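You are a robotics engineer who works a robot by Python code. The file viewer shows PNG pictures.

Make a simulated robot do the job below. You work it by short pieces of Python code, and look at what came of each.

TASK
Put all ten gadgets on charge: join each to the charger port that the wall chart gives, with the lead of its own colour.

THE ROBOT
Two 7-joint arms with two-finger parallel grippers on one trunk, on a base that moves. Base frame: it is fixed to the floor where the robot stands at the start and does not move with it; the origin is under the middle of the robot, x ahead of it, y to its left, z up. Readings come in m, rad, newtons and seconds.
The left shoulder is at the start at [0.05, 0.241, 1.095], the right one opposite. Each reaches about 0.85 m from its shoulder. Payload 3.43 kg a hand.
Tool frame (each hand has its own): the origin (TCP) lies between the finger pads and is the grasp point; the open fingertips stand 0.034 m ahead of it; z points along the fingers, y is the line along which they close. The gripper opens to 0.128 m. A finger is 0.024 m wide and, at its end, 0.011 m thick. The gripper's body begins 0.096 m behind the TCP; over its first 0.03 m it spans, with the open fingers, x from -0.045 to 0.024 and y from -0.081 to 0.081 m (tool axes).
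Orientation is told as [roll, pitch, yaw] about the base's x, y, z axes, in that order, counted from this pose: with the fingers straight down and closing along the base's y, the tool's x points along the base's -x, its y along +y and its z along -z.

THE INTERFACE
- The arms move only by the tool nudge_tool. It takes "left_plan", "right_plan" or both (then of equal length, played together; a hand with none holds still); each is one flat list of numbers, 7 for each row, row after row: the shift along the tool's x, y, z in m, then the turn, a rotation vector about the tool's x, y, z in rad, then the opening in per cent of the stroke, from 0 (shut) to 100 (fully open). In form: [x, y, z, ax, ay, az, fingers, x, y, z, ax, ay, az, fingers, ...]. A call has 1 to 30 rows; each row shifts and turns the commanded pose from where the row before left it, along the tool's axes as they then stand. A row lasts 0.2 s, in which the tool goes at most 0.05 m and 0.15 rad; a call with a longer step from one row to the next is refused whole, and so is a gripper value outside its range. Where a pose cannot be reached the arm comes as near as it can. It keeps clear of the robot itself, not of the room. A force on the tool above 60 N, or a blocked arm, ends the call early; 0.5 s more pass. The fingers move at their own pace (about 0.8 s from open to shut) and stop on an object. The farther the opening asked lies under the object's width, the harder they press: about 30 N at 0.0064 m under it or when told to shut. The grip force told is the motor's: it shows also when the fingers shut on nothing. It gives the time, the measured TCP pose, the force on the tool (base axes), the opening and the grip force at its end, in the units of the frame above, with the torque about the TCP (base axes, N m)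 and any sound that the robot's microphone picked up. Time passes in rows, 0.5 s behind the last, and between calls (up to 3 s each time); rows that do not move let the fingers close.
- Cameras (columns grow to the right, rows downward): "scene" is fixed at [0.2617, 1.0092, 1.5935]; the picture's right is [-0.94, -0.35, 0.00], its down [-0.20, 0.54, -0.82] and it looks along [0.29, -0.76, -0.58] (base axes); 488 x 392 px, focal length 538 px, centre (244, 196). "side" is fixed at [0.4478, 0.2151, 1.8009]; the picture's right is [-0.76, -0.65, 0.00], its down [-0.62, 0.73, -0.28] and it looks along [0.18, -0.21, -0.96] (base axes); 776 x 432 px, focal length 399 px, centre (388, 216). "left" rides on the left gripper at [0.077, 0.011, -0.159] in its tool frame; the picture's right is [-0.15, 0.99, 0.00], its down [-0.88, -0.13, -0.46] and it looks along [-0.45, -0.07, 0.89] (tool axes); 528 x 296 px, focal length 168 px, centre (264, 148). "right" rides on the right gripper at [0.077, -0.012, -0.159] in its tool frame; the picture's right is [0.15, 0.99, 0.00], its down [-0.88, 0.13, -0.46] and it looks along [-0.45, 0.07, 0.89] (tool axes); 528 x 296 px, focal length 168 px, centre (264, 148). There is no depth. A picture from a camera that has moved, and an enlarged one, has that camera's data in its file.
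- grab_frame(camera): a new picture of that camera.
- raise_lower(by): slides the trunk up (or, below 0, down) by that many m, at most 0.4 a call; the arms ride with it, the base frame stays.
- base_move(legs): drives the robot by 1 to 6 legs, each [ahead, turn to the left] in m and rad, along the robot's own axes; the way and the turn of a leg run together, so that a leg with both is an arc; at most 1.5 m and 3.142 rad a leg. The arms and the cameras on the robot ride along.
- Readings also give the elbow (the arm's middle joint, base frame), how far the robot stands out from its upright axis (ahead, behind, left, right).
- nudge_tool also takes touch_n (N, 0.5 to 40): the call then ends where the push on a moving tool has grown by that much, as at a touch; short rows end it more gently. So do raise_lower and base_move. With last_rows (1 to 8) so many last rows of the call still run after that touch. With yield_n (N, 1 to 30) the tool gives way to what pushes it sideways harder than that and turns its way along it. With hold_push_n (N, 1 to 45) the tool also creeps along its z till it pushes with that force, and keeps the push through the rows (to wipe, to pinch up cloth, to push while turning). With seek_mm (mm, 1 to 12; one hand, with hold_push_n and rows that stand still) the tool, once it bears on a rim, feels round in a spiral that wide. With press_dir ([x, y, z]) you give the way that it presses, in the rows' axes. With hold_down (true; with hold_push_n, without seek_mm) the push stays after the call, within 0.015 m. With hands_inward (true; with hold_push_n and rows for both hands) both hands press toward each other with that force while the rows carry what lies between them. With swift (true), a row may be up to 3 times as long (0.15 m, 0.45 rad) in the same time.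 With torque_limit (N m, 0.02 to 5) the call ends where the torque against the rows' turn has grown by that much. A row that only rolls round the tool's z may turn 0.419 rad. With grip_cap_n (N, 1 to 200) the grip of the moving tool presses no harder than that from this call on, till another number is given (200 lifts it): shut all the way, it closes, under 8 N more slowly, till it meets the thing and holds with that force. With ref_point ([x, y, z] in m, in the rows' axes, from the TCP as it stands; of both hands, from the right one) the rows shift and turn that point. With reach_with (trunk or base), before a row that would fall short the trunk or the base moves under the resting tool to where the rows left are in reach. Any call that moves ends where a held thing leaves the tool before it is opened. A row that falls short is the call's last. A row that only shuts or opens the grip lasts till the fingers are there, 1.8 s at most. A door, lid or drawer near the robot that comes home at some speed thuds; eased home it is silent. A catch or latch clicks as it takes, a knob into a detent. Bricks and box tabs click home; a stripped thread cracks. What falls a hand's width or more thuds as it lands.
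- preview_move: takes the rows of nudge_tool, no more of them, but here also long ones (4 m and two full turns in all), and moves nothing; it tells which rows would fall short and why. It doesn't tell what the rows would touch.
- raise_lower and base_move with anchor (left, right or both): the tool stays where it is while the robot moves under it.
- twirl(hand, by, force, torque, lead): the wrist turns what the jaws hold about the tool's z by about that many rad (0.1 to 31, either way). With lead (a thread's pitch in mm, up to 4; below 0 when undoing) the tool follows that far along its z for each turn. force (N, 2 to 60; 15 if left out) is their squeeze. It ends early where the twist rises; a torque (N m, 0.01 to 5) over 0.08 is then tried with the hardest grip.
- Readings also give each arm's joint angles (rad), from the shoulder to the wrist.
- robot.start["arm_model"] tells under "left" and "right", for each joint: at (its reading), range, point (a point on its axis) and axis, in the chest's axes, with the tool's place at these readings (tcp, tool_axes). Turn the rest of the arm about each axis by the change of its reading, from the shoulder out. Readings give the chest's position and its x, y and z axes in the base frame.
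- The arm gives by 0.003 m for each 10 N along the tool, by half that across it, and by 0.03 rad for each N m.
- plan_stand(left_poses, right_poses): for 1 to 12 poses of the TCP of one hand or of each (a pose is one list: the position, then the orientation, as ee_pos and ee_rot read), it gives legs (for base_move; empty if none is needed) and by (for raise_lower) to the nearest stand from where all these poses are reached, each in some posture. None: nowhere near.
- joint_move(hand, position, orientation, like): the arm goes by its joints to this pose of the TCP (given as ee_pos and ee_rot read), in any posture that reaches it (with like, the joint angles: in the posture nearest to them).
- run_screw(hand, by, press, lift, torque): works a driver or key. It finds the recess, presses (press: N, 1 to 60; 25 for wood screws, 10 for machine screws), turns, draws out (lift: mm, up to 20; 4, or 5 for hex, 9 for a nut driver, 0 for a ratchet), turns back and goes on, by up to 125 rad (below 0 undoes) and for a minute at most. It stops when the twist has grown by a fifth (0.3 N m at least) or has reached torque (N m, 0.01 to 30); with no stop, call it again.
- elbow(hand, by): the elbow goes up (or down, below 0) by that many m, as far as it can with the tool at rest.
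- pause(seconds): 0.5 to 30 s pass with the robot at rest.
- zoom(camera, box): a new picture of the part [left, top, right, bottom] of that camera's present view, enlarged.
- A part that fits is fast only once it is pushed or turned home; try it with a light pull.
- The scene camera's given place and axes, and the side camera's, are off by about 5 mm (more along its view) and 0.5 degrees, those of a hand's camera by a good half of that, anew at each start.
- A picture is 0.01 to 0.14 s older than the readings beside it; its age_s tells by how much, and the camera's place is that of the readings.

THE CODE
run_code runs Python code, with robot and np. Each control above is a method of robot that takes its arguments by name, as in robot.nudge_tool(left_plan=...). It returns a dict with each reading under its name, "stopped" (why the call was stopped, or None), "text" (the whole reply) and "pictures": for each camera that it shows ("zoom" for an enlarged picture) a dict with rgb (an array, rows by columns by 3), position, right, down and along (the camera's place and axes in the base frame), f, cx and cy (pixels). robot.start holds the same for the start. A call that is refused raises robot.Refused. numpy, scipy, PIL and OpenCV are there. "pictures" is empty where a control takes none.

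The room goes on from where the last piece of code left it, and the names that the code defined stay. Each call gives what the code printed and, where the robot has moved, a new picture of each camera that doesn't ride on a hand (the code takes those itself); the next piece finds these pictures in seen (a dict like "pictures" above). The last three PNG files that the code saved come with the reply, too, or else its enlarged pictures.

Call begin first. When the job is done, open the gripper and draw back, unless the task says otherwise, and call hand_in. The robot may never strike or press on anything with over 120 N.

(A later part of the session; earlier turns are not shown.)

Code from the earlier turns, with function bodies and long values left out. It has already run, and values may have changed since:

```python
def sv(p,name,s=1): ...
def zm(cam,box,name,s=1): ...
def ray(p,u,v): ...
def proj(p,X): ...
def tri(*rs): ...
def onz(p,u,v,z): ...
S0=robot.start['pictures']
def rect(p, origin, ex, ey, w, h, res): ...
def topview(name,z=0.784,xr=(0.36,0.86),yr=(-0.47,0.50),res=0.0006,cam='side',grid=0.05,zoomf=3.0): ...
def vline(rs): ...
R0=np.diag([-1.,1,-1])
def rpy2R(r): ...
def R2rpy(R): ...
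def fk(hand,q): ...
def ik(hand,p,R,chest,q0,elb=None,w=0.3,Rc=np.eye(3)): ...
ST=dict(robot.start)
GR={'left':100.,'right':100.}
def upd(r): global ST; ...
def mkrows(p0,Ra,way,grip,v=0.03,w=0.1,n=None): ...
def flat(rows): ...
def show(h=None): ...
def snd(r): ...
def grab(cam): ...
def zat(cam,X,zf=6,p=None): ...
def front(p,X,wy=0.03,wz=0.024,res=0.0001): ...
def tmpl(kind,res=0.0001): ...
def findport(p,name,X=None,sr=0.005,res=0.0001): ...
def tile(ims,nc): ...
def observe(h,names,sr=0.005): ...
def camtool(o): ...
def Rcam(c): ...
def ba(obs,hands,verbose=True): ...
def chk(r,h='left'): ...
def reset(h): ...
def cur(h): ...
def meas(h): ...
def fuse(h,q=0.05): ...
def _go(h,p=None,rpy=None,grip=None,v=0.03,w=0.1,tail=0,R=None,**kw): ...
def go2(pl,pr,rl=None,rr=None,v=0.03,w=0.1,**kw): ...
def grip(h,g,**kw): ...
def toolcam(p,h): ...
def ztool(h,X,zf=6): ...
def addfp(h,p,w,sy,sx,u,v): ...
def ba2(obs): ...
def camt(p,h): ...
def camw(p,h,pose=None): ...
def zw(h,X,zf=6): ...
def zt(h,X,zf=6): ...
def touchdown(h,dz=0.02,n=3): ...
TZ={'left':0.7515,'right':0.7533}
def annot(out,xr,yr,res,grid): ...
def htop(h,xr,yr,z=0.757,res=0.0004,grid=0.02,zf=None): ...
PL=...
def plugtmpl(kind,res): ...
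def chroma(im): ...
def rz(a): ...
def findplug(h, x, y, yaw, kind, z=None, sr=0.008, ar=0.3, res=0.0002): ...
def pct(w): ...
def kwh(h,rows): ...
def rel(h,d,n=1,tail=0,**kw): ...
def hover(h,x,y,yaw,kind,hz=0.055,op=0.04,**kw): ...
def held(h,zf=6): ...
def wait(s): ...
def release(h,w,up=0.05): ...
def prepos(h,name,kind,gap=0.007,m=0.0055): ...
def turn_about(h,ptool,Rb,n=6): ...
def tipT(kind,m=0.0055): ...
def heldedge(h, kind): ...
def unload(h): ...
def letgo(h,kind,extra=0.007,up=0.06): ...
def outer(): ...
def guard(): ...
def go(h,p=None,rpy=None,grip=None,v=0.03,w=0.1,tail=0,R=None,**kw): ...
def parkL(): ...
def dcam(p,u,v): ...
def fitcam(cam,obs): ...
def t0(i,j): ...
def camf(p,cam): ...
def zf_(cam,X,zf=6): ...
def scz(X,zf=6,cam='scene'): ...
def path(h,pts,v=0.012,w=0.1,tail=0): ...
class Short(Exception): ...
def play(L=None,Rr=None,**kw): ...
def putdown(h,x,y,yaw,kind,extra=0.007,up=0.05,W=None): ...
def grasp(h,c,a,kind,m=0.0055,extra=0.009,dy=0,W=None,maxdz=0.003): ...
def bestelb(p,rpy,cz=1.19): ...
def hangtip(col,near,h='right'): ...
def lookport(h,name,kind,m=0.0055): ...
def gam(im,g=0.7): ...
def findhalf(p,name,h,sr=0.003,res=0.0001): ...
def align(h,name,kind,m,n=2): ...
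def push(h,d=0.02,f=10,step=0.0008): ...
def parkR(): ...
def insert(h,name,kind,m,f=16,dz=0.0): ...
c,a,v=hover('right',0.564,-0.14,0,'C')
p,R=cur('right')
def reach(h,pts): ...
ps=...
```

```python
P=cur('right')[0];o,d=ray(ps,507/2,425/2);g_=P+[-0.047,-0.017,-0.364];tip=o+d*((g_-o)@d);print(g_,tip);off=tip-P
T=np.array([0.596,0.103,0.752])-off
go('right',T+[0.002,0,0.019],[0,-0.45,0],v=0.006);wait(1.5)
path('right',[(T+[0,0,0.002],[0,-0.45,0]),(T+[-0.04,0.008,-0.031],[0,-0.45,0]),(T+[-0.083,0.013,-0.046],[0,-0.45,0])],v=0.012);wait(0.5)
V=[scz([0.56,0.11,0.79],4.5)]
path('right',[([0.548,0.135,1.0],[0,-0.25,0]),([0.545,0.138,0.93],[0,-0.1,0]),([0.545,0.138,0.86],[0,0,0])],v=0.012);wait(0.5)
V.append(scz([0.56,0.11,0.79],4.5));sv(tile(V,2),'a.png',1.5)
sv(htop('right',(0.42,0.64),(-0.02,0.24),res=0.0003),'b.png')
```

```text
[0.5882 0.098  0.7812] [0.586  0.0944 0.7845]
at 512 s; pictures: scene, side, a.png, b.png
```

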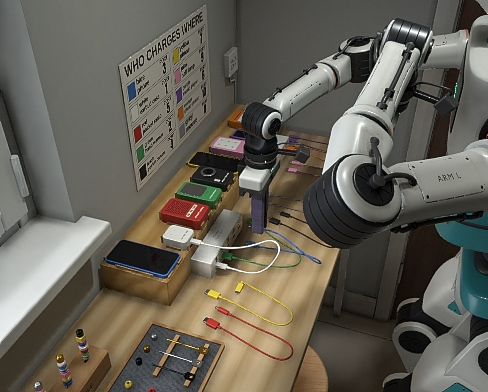

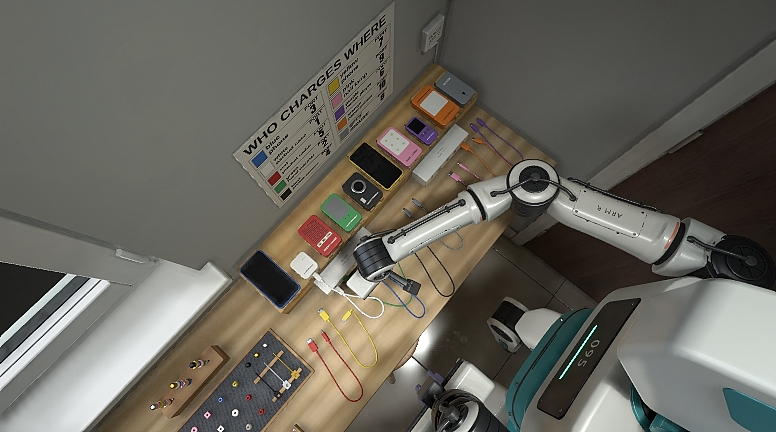

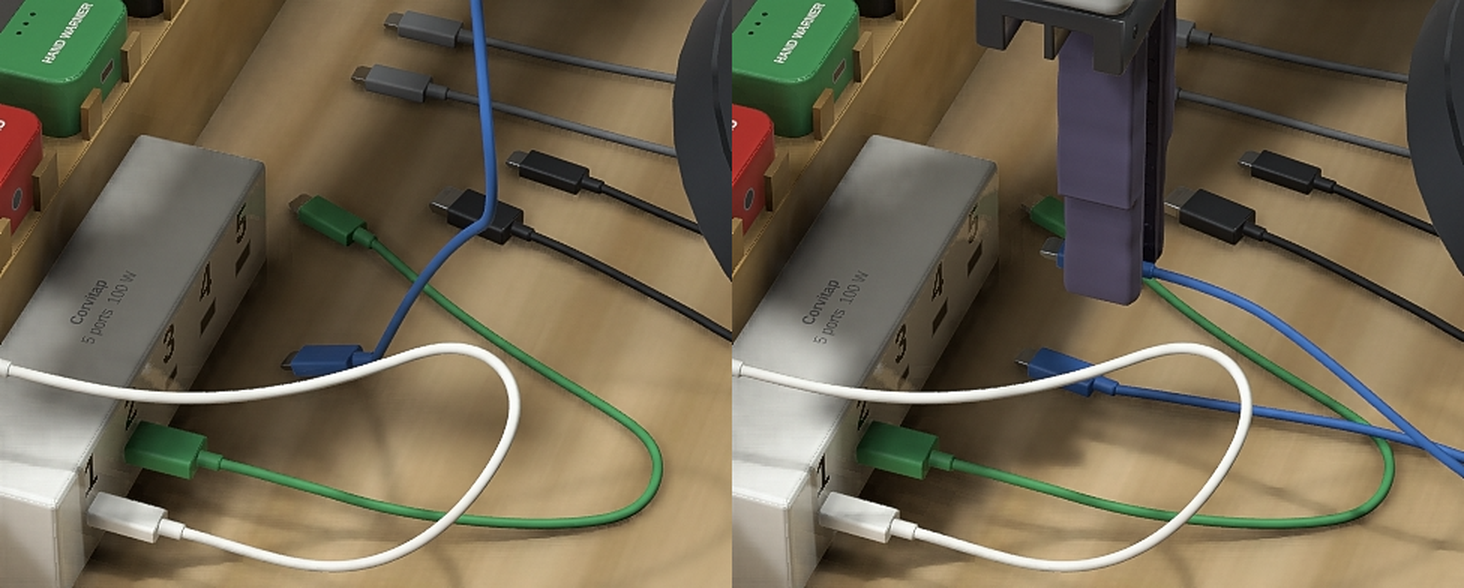

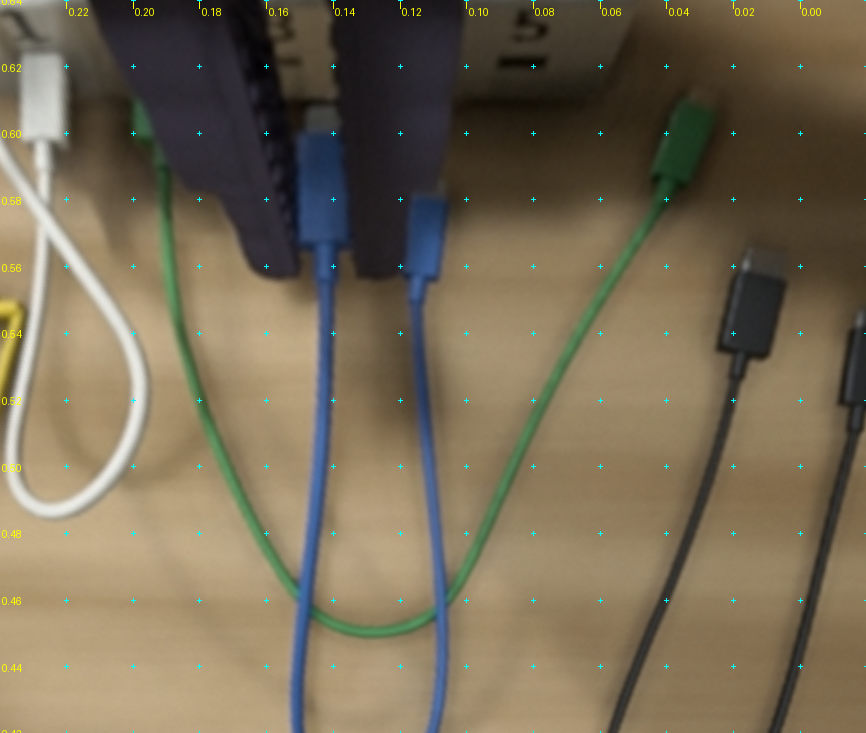

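```python
if reach('right',[([0.54,0.144,0.86],[0,0,0]),([0.54,0.144,0.779],[0,0,0])]):
    putdown('right',0.54,0.144,0,'C',extra=0.006,up=0.11)
    go('right',[0.58,-0.05,0.93],[0,0,0]);parkR()
    go('left',[0.50,0.18,0.95],[0,0,0],grip=31)
    c,a,v=hover('left',0.547,0.144,0,'C',hz=0.09);sv(v,'a.png')
    sv(htop('left',(0.46,0.64),(0.04,0.26),res=0.0003),'b.png')
```

```text
every row is in reach
putdown dz -0.0017 True
plug [0.5514 0.1353] -0.14 0.16
at 536 s; pictures: scene, side, a.png, b.png
```

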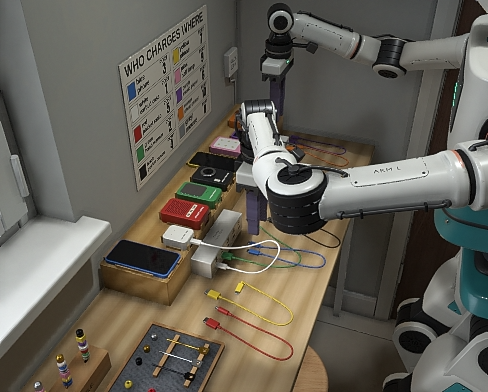

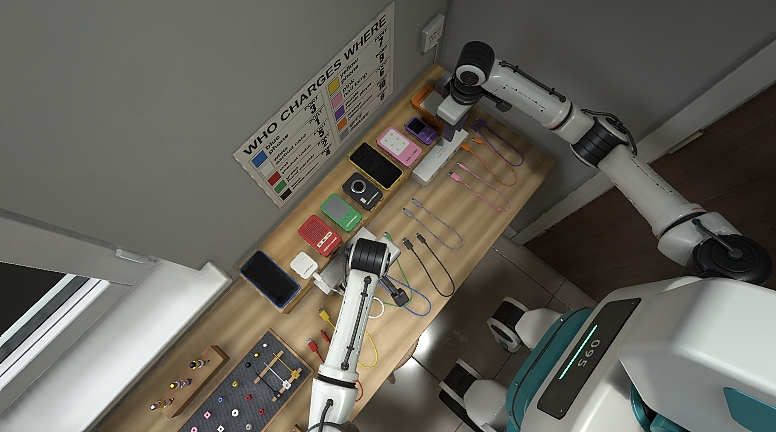

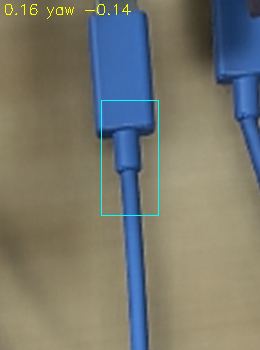

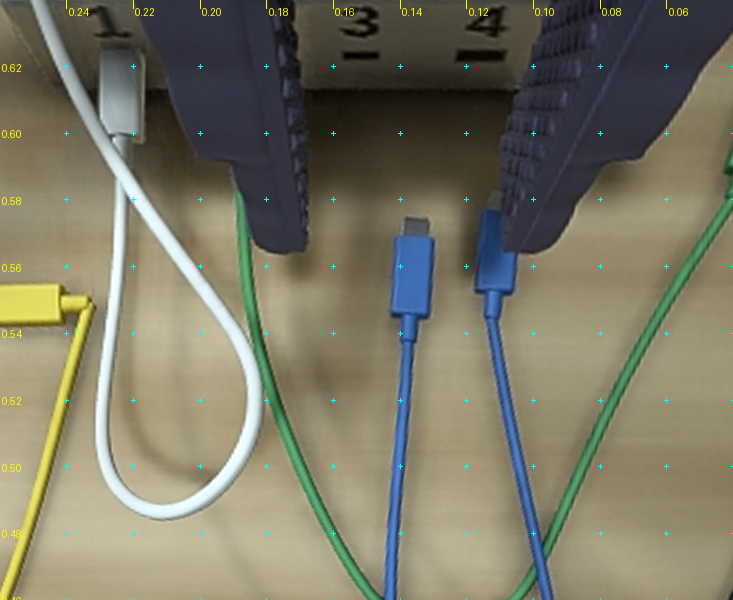

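```python
c,a,v=hover('left',0.557,0.136,-0.05,'C',hz=0.045,op=0.05);sv(v,'a.png')
ok=grasp('left',c,a,'C',extra=0.007,dy=0.0022,m=0.006)
sv(held('left',5),'b.png',1.2)
if ok:
    XS=heldedge('left','C');m=-XS-0.012;print('m',m)
    rel('left',[0,0,0.015],3)
    ok,A=insert('left','P3','C',m);sv(A,'a.png',1.5);show('left')
    if ok: sv(letgo('left','C',extra=0.006,up=0.10),'b.png',1.2)
    else: sv(held('left'),'b.png',1.5)
    sv(scz([0.57,0.14,0.78],5),'c.png',2)
```

```text
plug [0.5692 0.1359] -0.07 1.24
grasp: touch dz -0.0019 width 0.0106 force 30.2 [-0.4, -0.3, 0.1]
m 0.0052
align dy -0.0001 dz -0.0004 s 0.61
push: went [ 0.0063 -0.0002 -0.0016] F [-3.2, -0.5, -0.4] [] stopped in row 20 (lef
left p [0.5911 0.1529 0.7998] r [ 0.001  0.018 -0.005] F [-3.2, -0.5, -0.4] T [0.03, 0.1, 0.0] w 0.0106 gf 29.9 elb [0.3985 0.3722 1.0982] q [ 1.27  0.31 -1.57  1.19  1.35 -1.4   0.89]
at 550 s; pictures: scene, side, a.png, b.png, c.png
```

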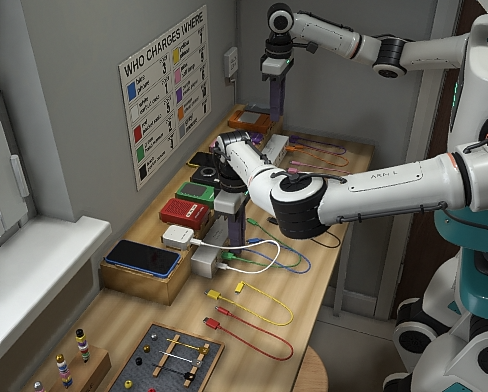

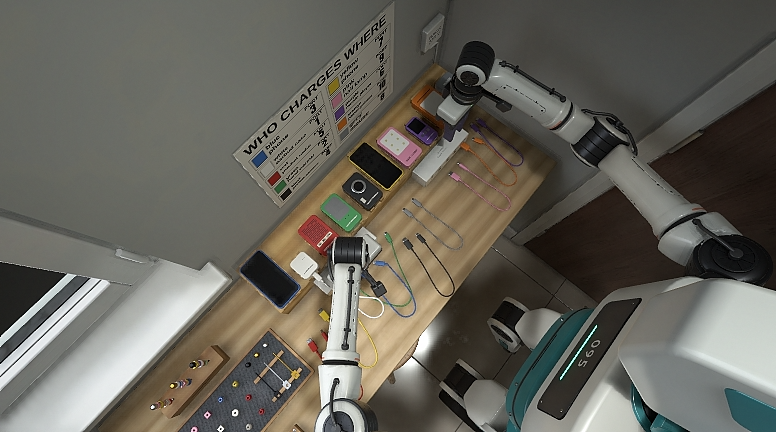

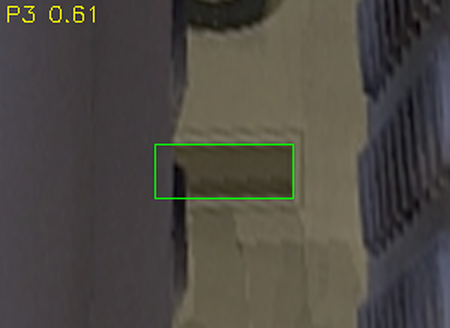

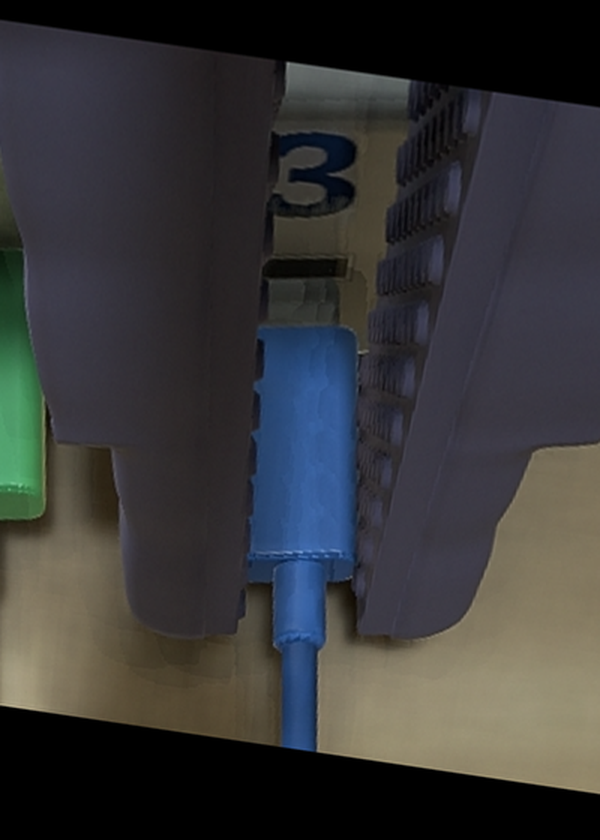

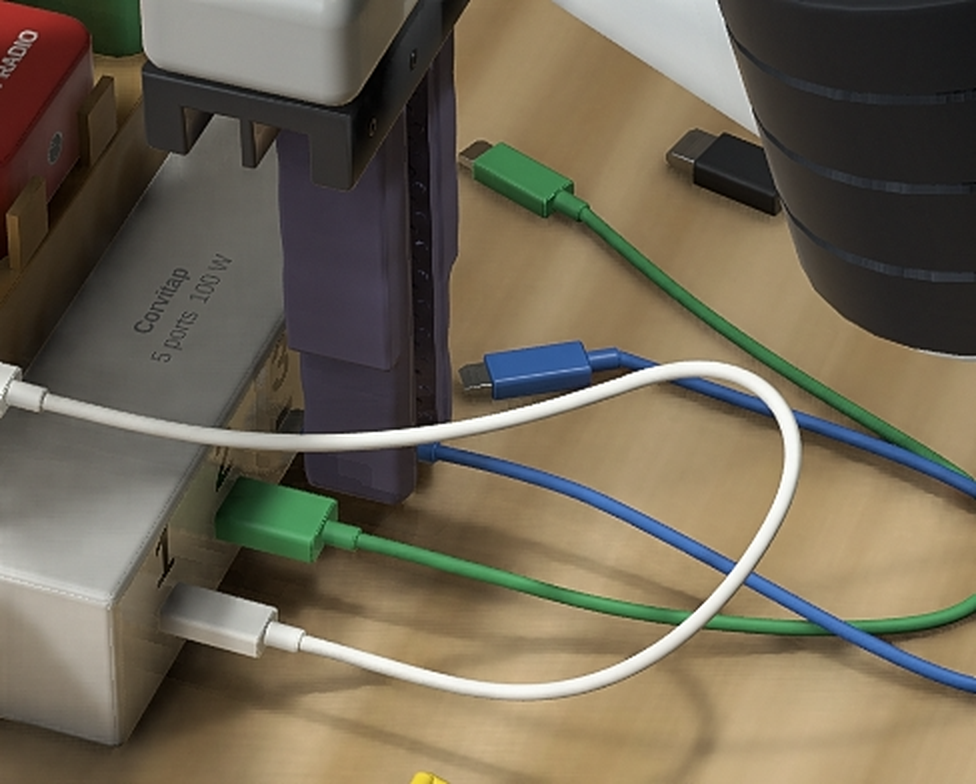

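```python
rel('left',[-0.005,0,0],2);rel('left',[0,-0.0002,0.0022],1,tail=2)
ok=push('left',0.017,16);show('left')
sv(held('left'),'a.png',1.5)
if ok: sv(letgo('left','C',extra=0.006,up=0.10),'b.png',1.2)
sv(scz([0.57,0.14,0.78],5),'c.png',2)
```

```text
est off left [-0.0053  0.0012 -0.0006] [0.0007 0.0136 0.0022]
   heard: snap
push: went [ 0.0117  0.0012 -0.0006] F [-14.0, 0.7, 3.2] ['heard: snap'] no stop
left p [0.5983 0.1537 0.803 ] r [ 0.003  0.02  -0.001] F [-14.0, 0.7, 3.2] T [0.0, 0.36, -0.02] w 0.0106 gf 30.1 elb [0.4018 0.3625 1.0973] q [ 1.27  0.29 -1.56  1.14  1.35 -1.4   0.87]
unloaded [-0.8, -0.5, -3.9] [0.5974, 0.1521, 0.8037]
at 562 s; pictures: scene, side, a.png, b.png, c.png
```

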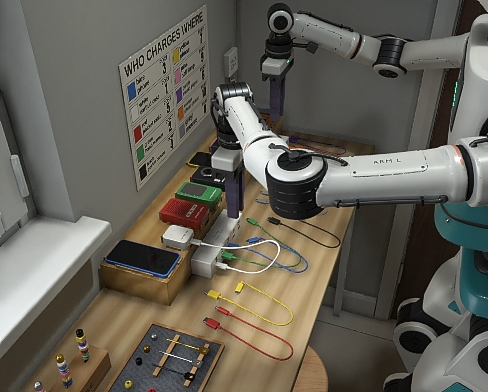

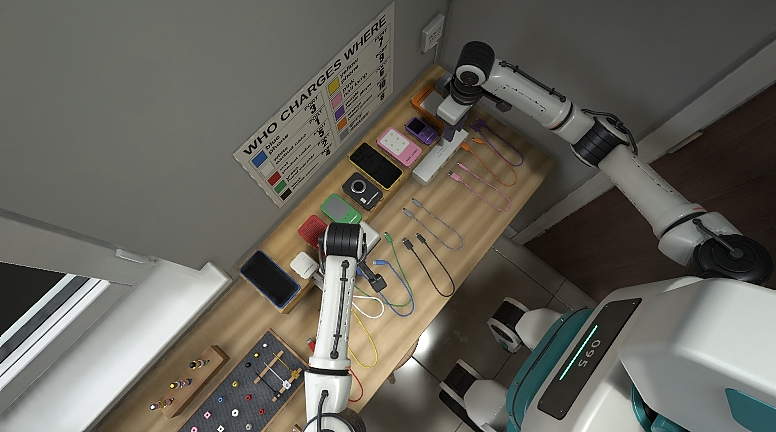

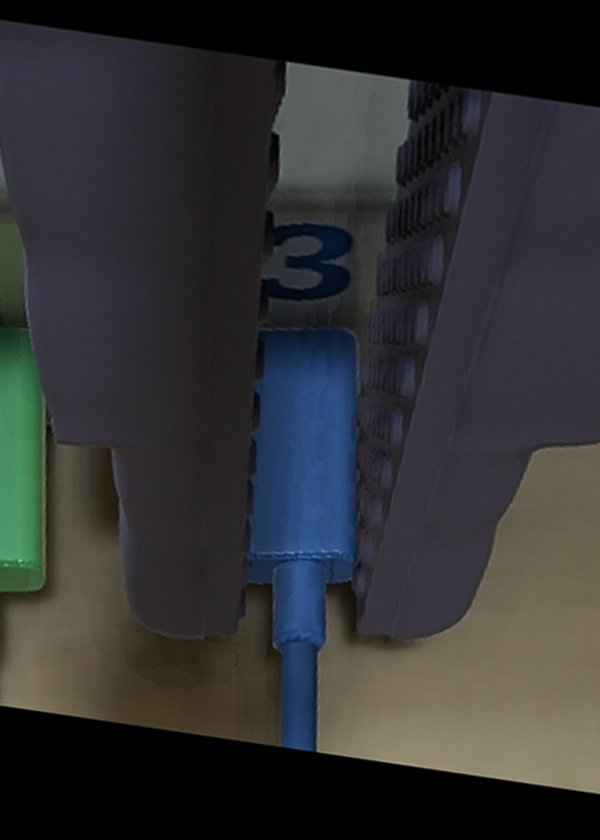

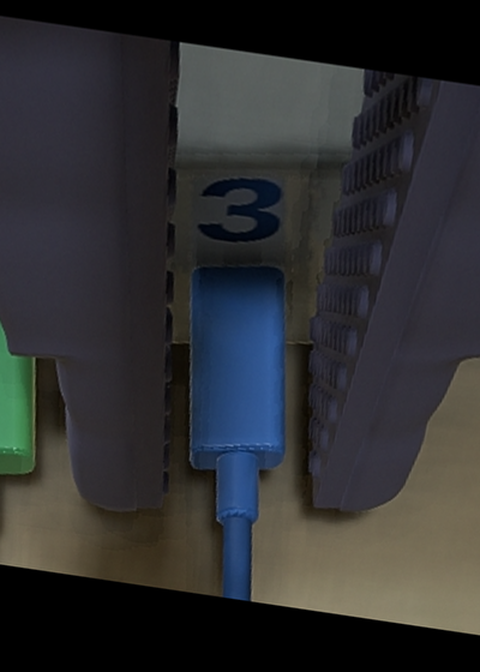

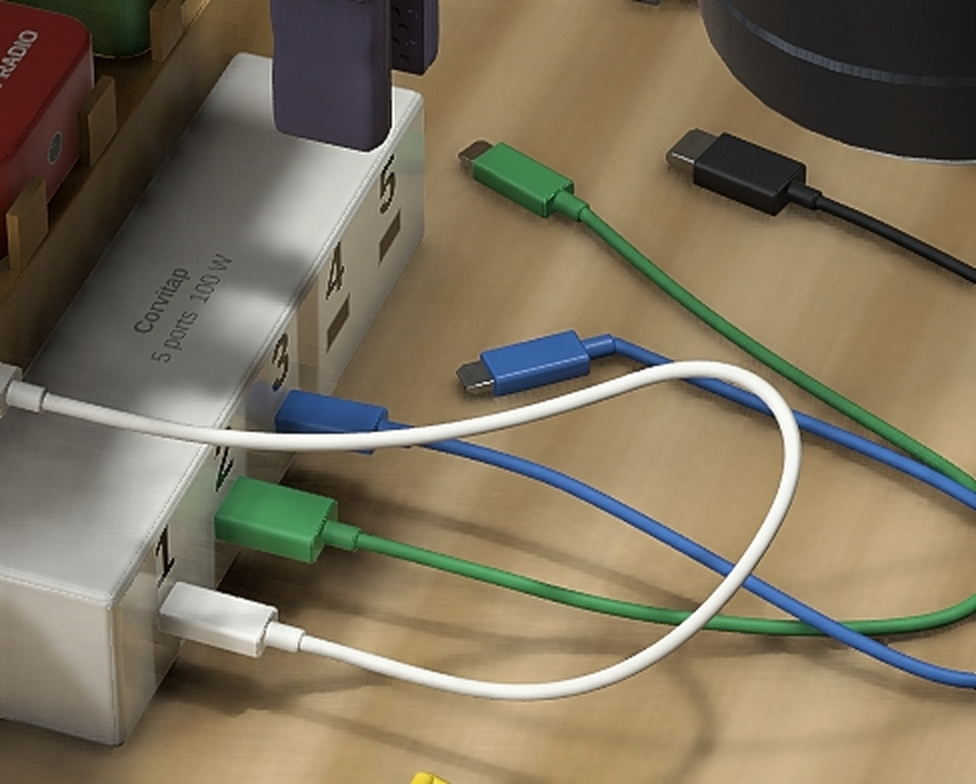

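```python
def insert(h,name,kind,m,f=16,dz=0.0,tries=(0.002,-0.004)):
    go(h,prepos(h,name,kind,0.012,m)+[0,0,dz],[0,0,0],v=0.008)
    go(h,prepos(h,name,kind,0.007,m)+[0,0,dz],[0,0,0],v=0.004,tail=2)
    A=align(h,name,kind,m,3);x0=cur(h)[0][0]
    ok=push(h,0.0136+PL[kind]['sl'],f)
    return ok,A
def moveplug(h,g,kind,to,hz=0.055,extra=0.008,lift=0.02,up=0.06,**kw):
    c,a,v=hover(h,*g,kind,hz=hz,**kw)
    assert findplug.last>0.7
    assert grasp(h,c,a,kind,extra=extra)
    rel(h,[0,0,lift],3)
    go(h,[to[0],to[1],TZ[h]+0.034+lift],[0,0,to[2]],v=0.01,w=0.08)
    putdown(h,*to,kind,extra=0.006,up=up);return v
_fp=findplug
def findplug(*a,**k):
    r=_fp(*a,**k);findplug.last=r[2];return r
go('left',[0.45,0.22,1.0],[0,0,0]);parkL()
go('right',[0.58,-0.222,0.88],[0,0,0],grip=31)
v1=moveplug('right',(0.569,-0.222,0),'A',(0.555,-0.13,0.0))
go('right',[0.57,-0.22,0.86],[0,0,0],grip=70)
sv(gam(htop('right',(0.42,0.64),(-0.38,-0.06),res=0.0003)),'b.png');print(ST['right_elbow'],outer())
```

```text
plug [ 0.5812 -0.2207] 0.04 1.2
grasp: touch dz -0.0015 width 0.0148 force 30.0 [0.7, 0.8, 0.4]
putdown dz -0.0001 True
[0.3082, -0.3399, 1.004] -0.4081
at 592 s; pictures: scene, side, b.png
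```

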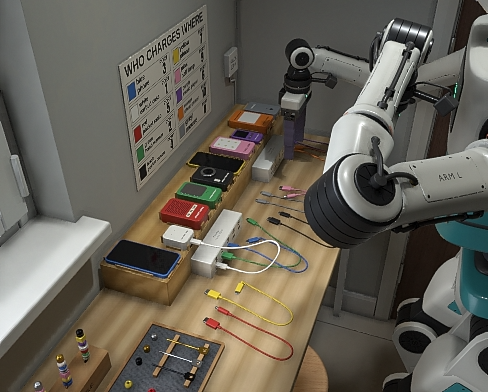

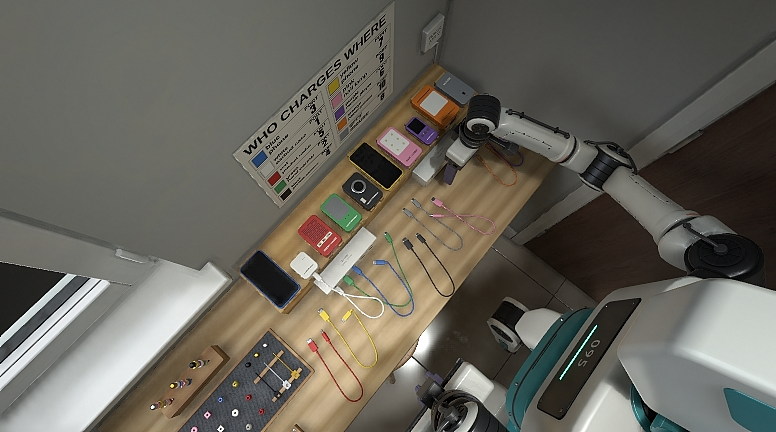

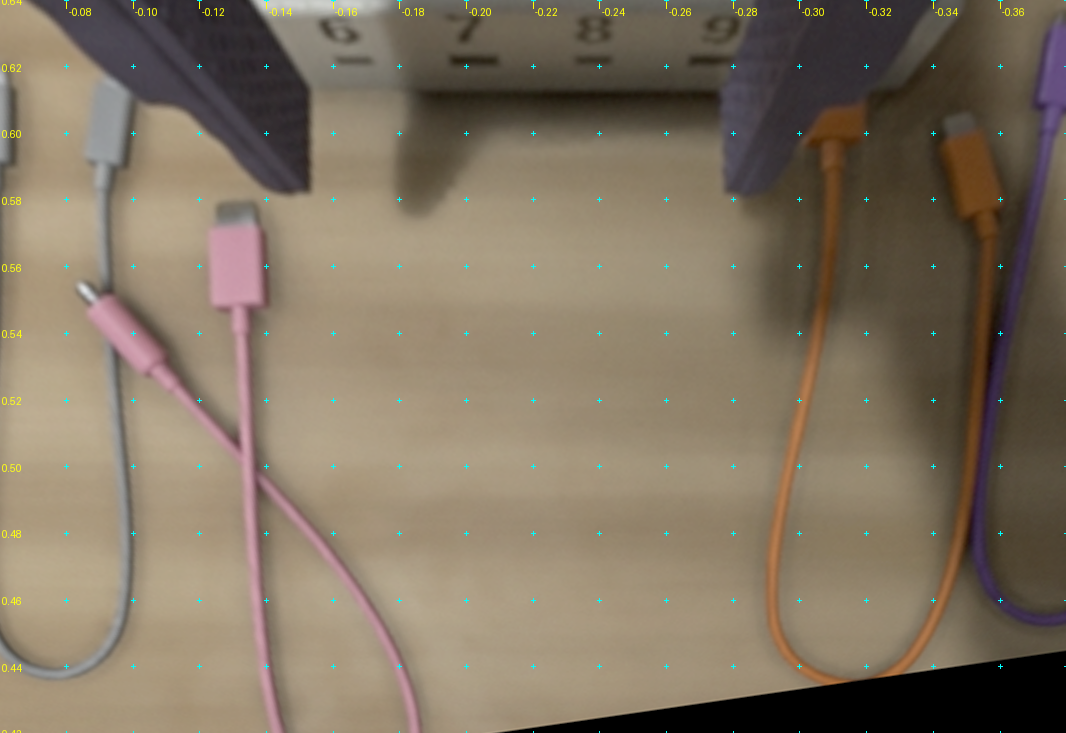

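```python
go('right',[0.59,-0.06,0.87],[0,0,0],grip=31)
c,a,v=hover('right',0.603,-0.052,0,'C');sv(gam(v),'b.png');assert findplug.last>0.7
assert grasp('right',c,a,'C',extra=0.008)
XS=heldedge('right','C');print(XS)
V=[]
for q in [(0.598,-0.052,0.83),(0.61,-0.052,0.90),(0.63,-0.06,0.98),(0.645,-0.07,1.05)]:
    go('right',q,[0,0,0],v=0.008);V.append(scz([0.55,-0.10,0.79],5,'scene'))
sv(gam(tile(V,2)),'a.png',1.4)
sv(gam(htop('right',(0.42,0.64),(-0.24,0.04),res=0.0003)),'c.png')
```

```text
plug [ 0.6154 -0.0551] -0.01 1.1
grasp: touch dz -0.0018 width 0.0108 force 29.8 [-0.6, -0.1, -0.5]
-0.017599999999999998
at 615 s; pictures: scene, side, b.png, a.png, c.png
```

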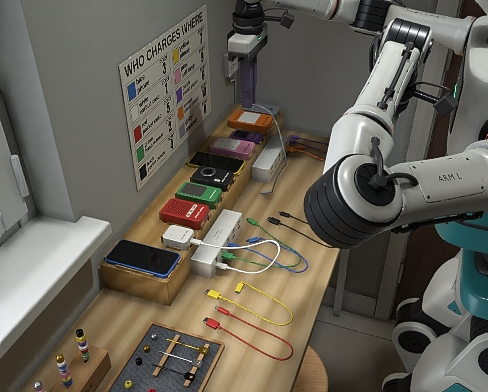

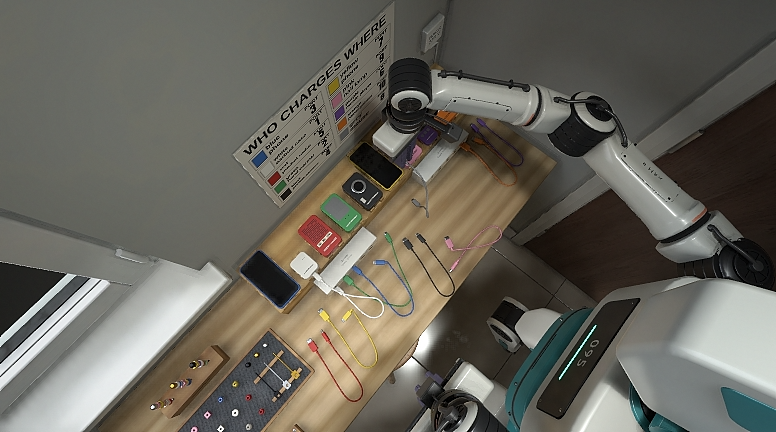

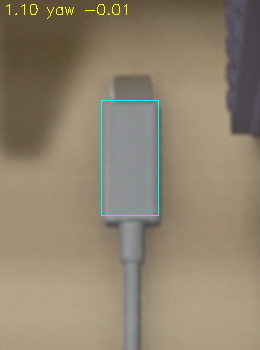

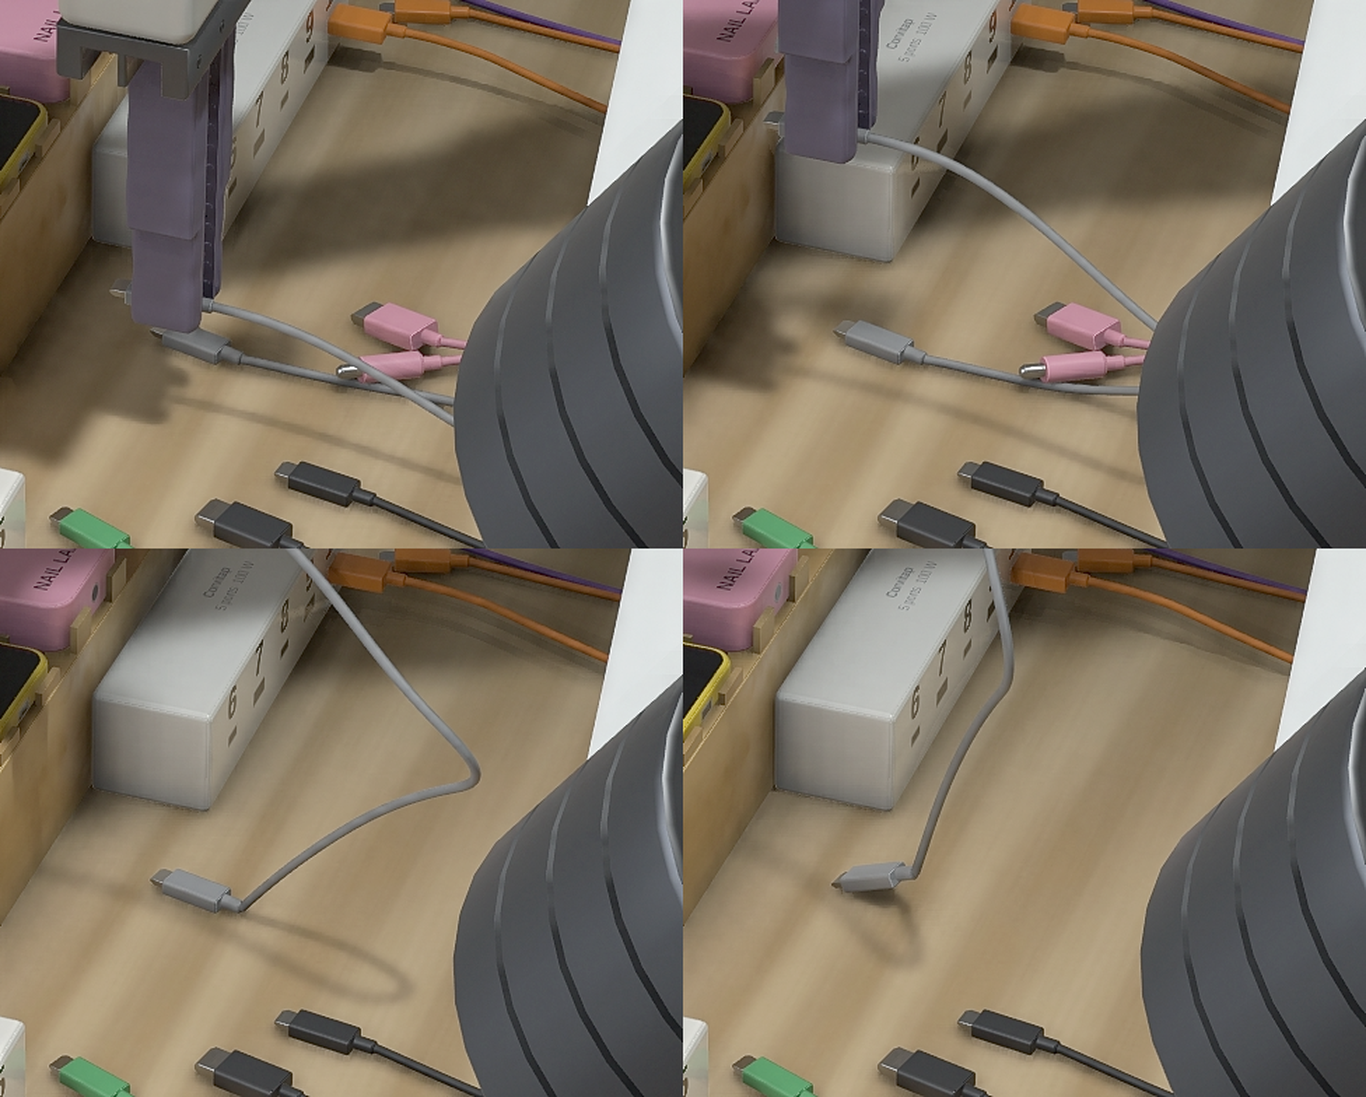

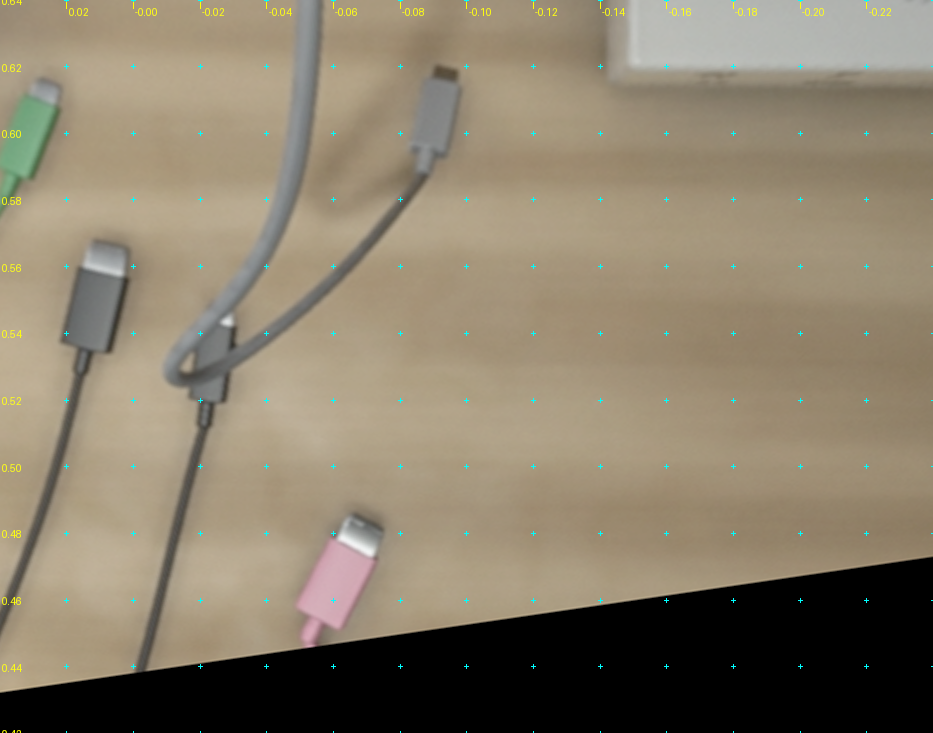

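```python
def stop(xr,yr,res=0.0005,z=0.757,grid=0.02):
    w=int((yr[1]-yr[0])/res);hh=int((xr[1]-xr[0])/res)
    uv=proj(S0['side'],np.array([[x,y,z] for x in xr for y in yr]));lo=np.maximum(uv.min(0)-2,0);hi=np.minimum(uv.max(0)+2,[776,432])
    p=camf(robot.zoom(camera='side',box=[float(v) for v in(*lo,*hi)])['pictures']['zoom'],'side')
    out=rect(p,[xr[1],yr[1],z],[0,-1,0],[-1,0,0],w,hh,res)[0]
    return annot(out,xr,yr,res,grid) if grid else out
sv(stop((0.32,0.54),(-0.22,0.06),0.0003),'a.png');print(ST['clock'])
sv(np.rot90(zw('left',[0.42,-0.06,0.757],4)['rgb'],2),'b.png',2)
```

```text
615.3
at 615 s; pictures: a.png, b.png
```

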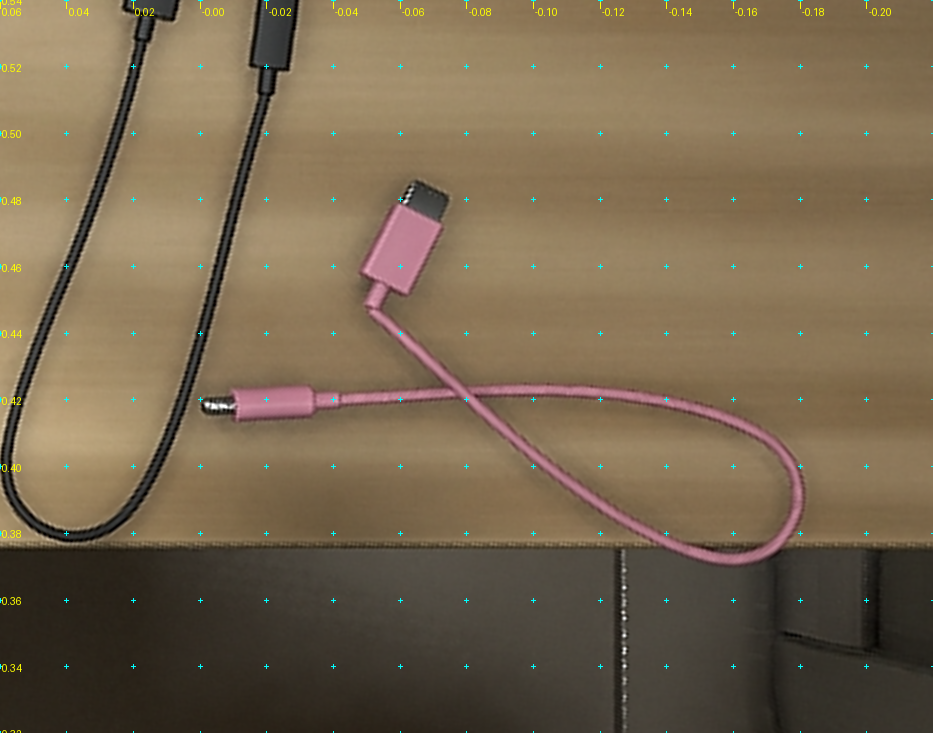

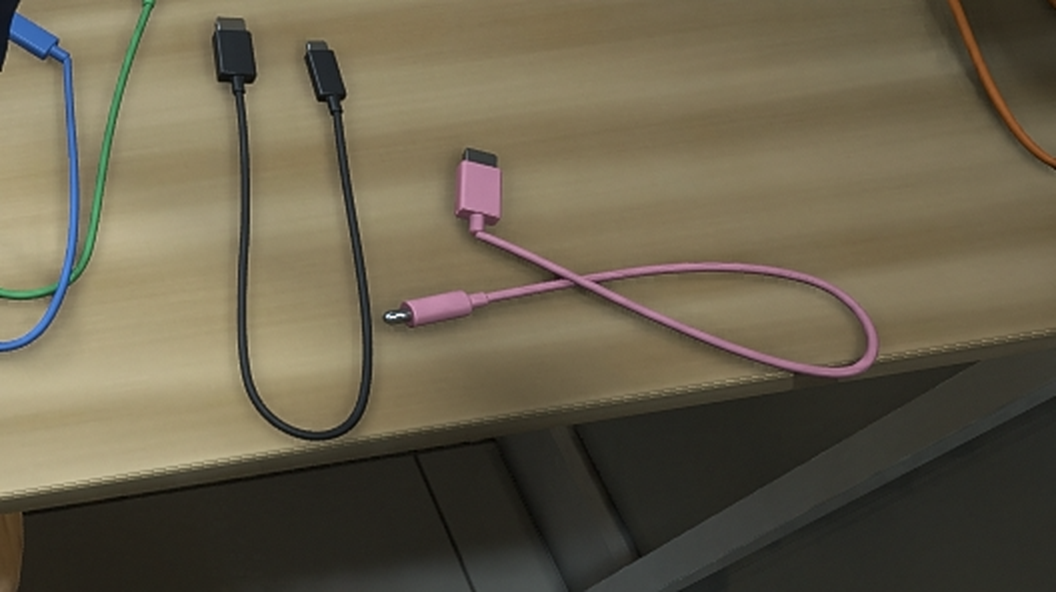

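```python
a=-0.47;c=np.array([0.4745,-0.0665]);t=np.array([c[0],c[1],0])+rz(a)@[-0.0175,0,0]
ok=reach('left',[([0.42,0.05,0.95],[0,0,-0.3]),([t[0],t[1],0.85],[0,0,a]),([t[0],t[1],0.78],[0,0,a])])
if ok:
    GR['left']=pct(0.04)
    path('left',[([0.42,0.05,0.95],[0,0,-0.3]),([t[0],t[1],0.835],[0,0,a])],v=0.048,w=0.14,tail=1)
    c,a,s,v=findplug('left',0.464,-0.061,a,'A',sr=0.015,ar=0.4);print(c,a,s);sv(v,'a.png')
    if s>0.8:
        print(grasp('left',c,a,'A',extra=0.014))
        sv(held('left',5),'b.png')
    sv(htop('left',(0.34,0.54),(-0.22,0.06),res=0.0003),'c.png')
```

```text
every row is in reach
[ 0.4755 -0.0657] -0.4700000000000001 1.2538542
grasp: touch dz -0.0001 width 0.0150 force 29.5 [0.2, -0.5, 1.1]
True
at 624 s; pictures: scene, side, a.png, b.png, c.png
```

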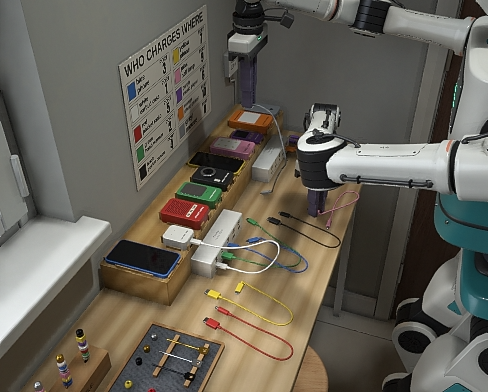

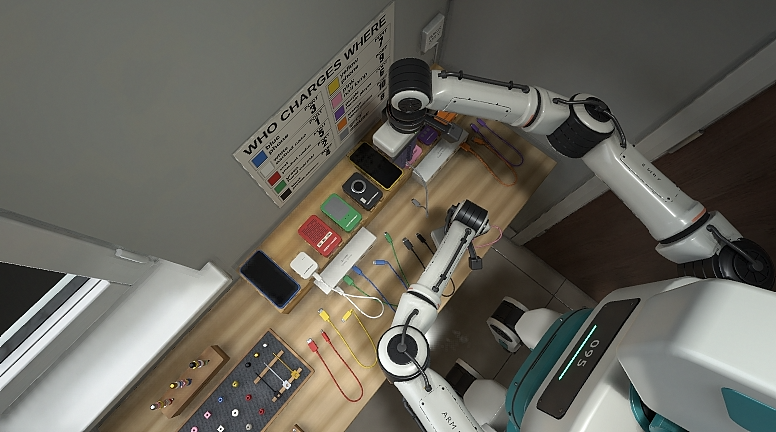

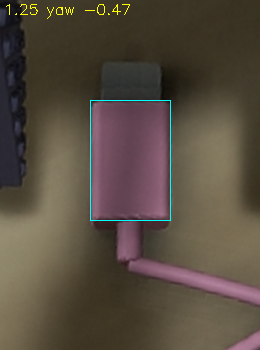

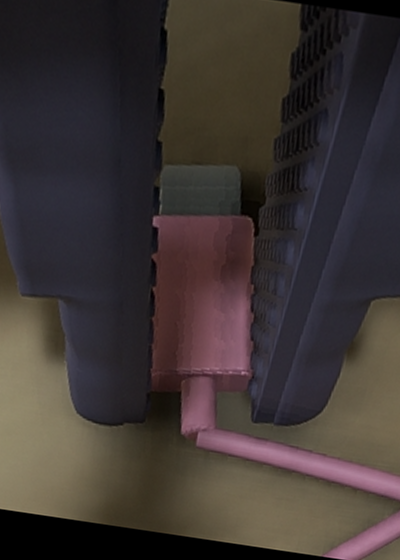

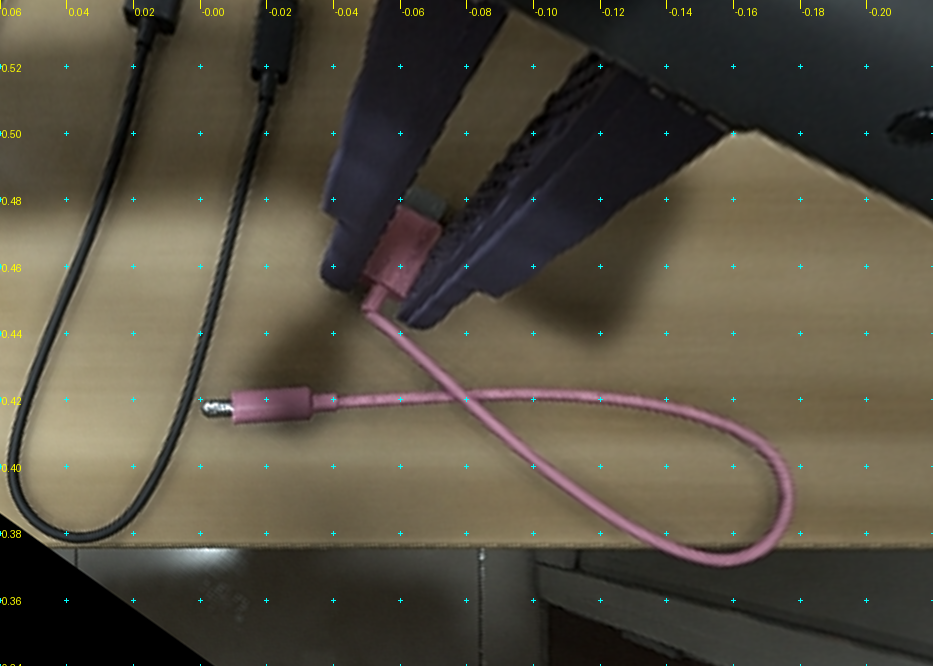

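```python
go('right',[0.65,-0.075,1.145],[0,0,0],v=0.01);wait(1)
go('right',[0.668,-0.255,1.135],[0,0,0],v=0.01);print(ST['right_elbow'],outer())
go('left',[0.47,-0.06,0.84],[0,0,-0.47],v=0.01)
go('left',[0.50,-0.04,0.95],[0,0,-0.3],v=0.012)
V=[scz([0.45,-0.06,0.85],3)]
go('left',[0.52,-0.02,1.17],[0,-0.2,0],v=0.012);wait(1)
V.append(scz([0.45,-0.06,0.85],3));sv(tile(V,2),'a.png',1.4);show()
```

```text
[0.3886, -0.2944, 1.2607] -0.34909999999999997
left p [ 0.5194 -0.0202  1.1705] r [-0.002 -0.201  0.003] F [-0.1, 0.9, -0.6] T [-0.01, 0.0, 0.01] w 0.015 gf 29.7 elb [0.3941 0.2558 1.3093] q [ 1.98 -0.07 -1.38  1.19  1.71 -1.81  1.3 ]
right p [ 0.6678 -0.2549  1.1338] r [ 0.001 -0.001 -0.006] F [0.0, -0.3, 0.1] T [0.03, -0.01, -0.01] w 0.0108 gf 29.5 elb [ 0.388  -0.2912  1.2626] q [ 1.83  0.41 -1.37  0.62  1.46 -1.95  0.22]
at 644 s; pictures: scene, side, a.png
```

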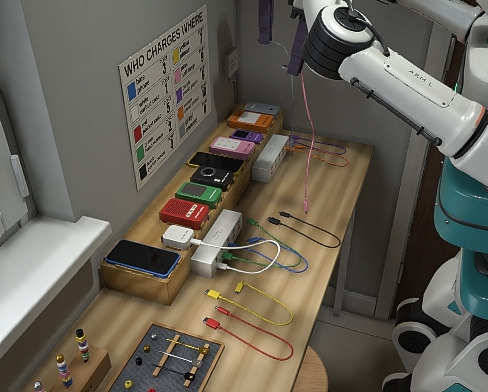

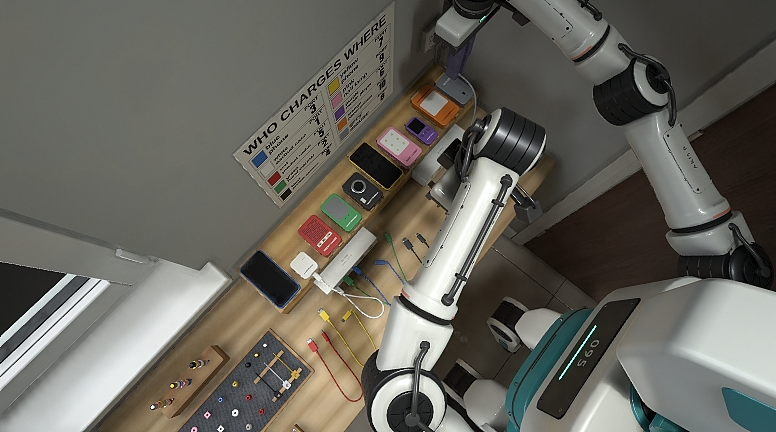

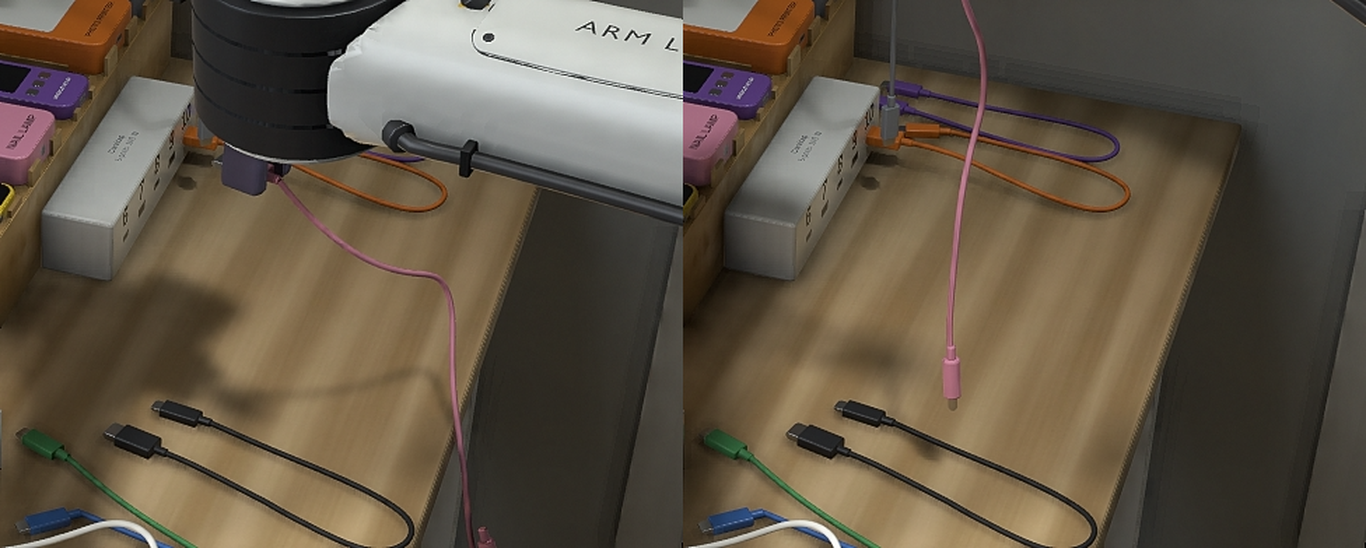

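```python
go('left',[0.52,0.0,1.21],[0,-0.2,0],v=0.012);go('left',[0.50,0.11,1.21],[0,-0.25,0],v=0.012);wait(1.5)
ps,pd=hangtip('grey',[0.59,-0.26,0.80]);sv(gam(ps['rgb']),'a.png',2);sv(gam(pd['rgb']),'b.png',1.5)
pr=zw('right',[0.59,-0.26,0.80],5);sv(gam(pr['rgb']),'c.png',2)
```

```text
at 653 s; pictures: scene, side, a.png, b.png, c.png
```

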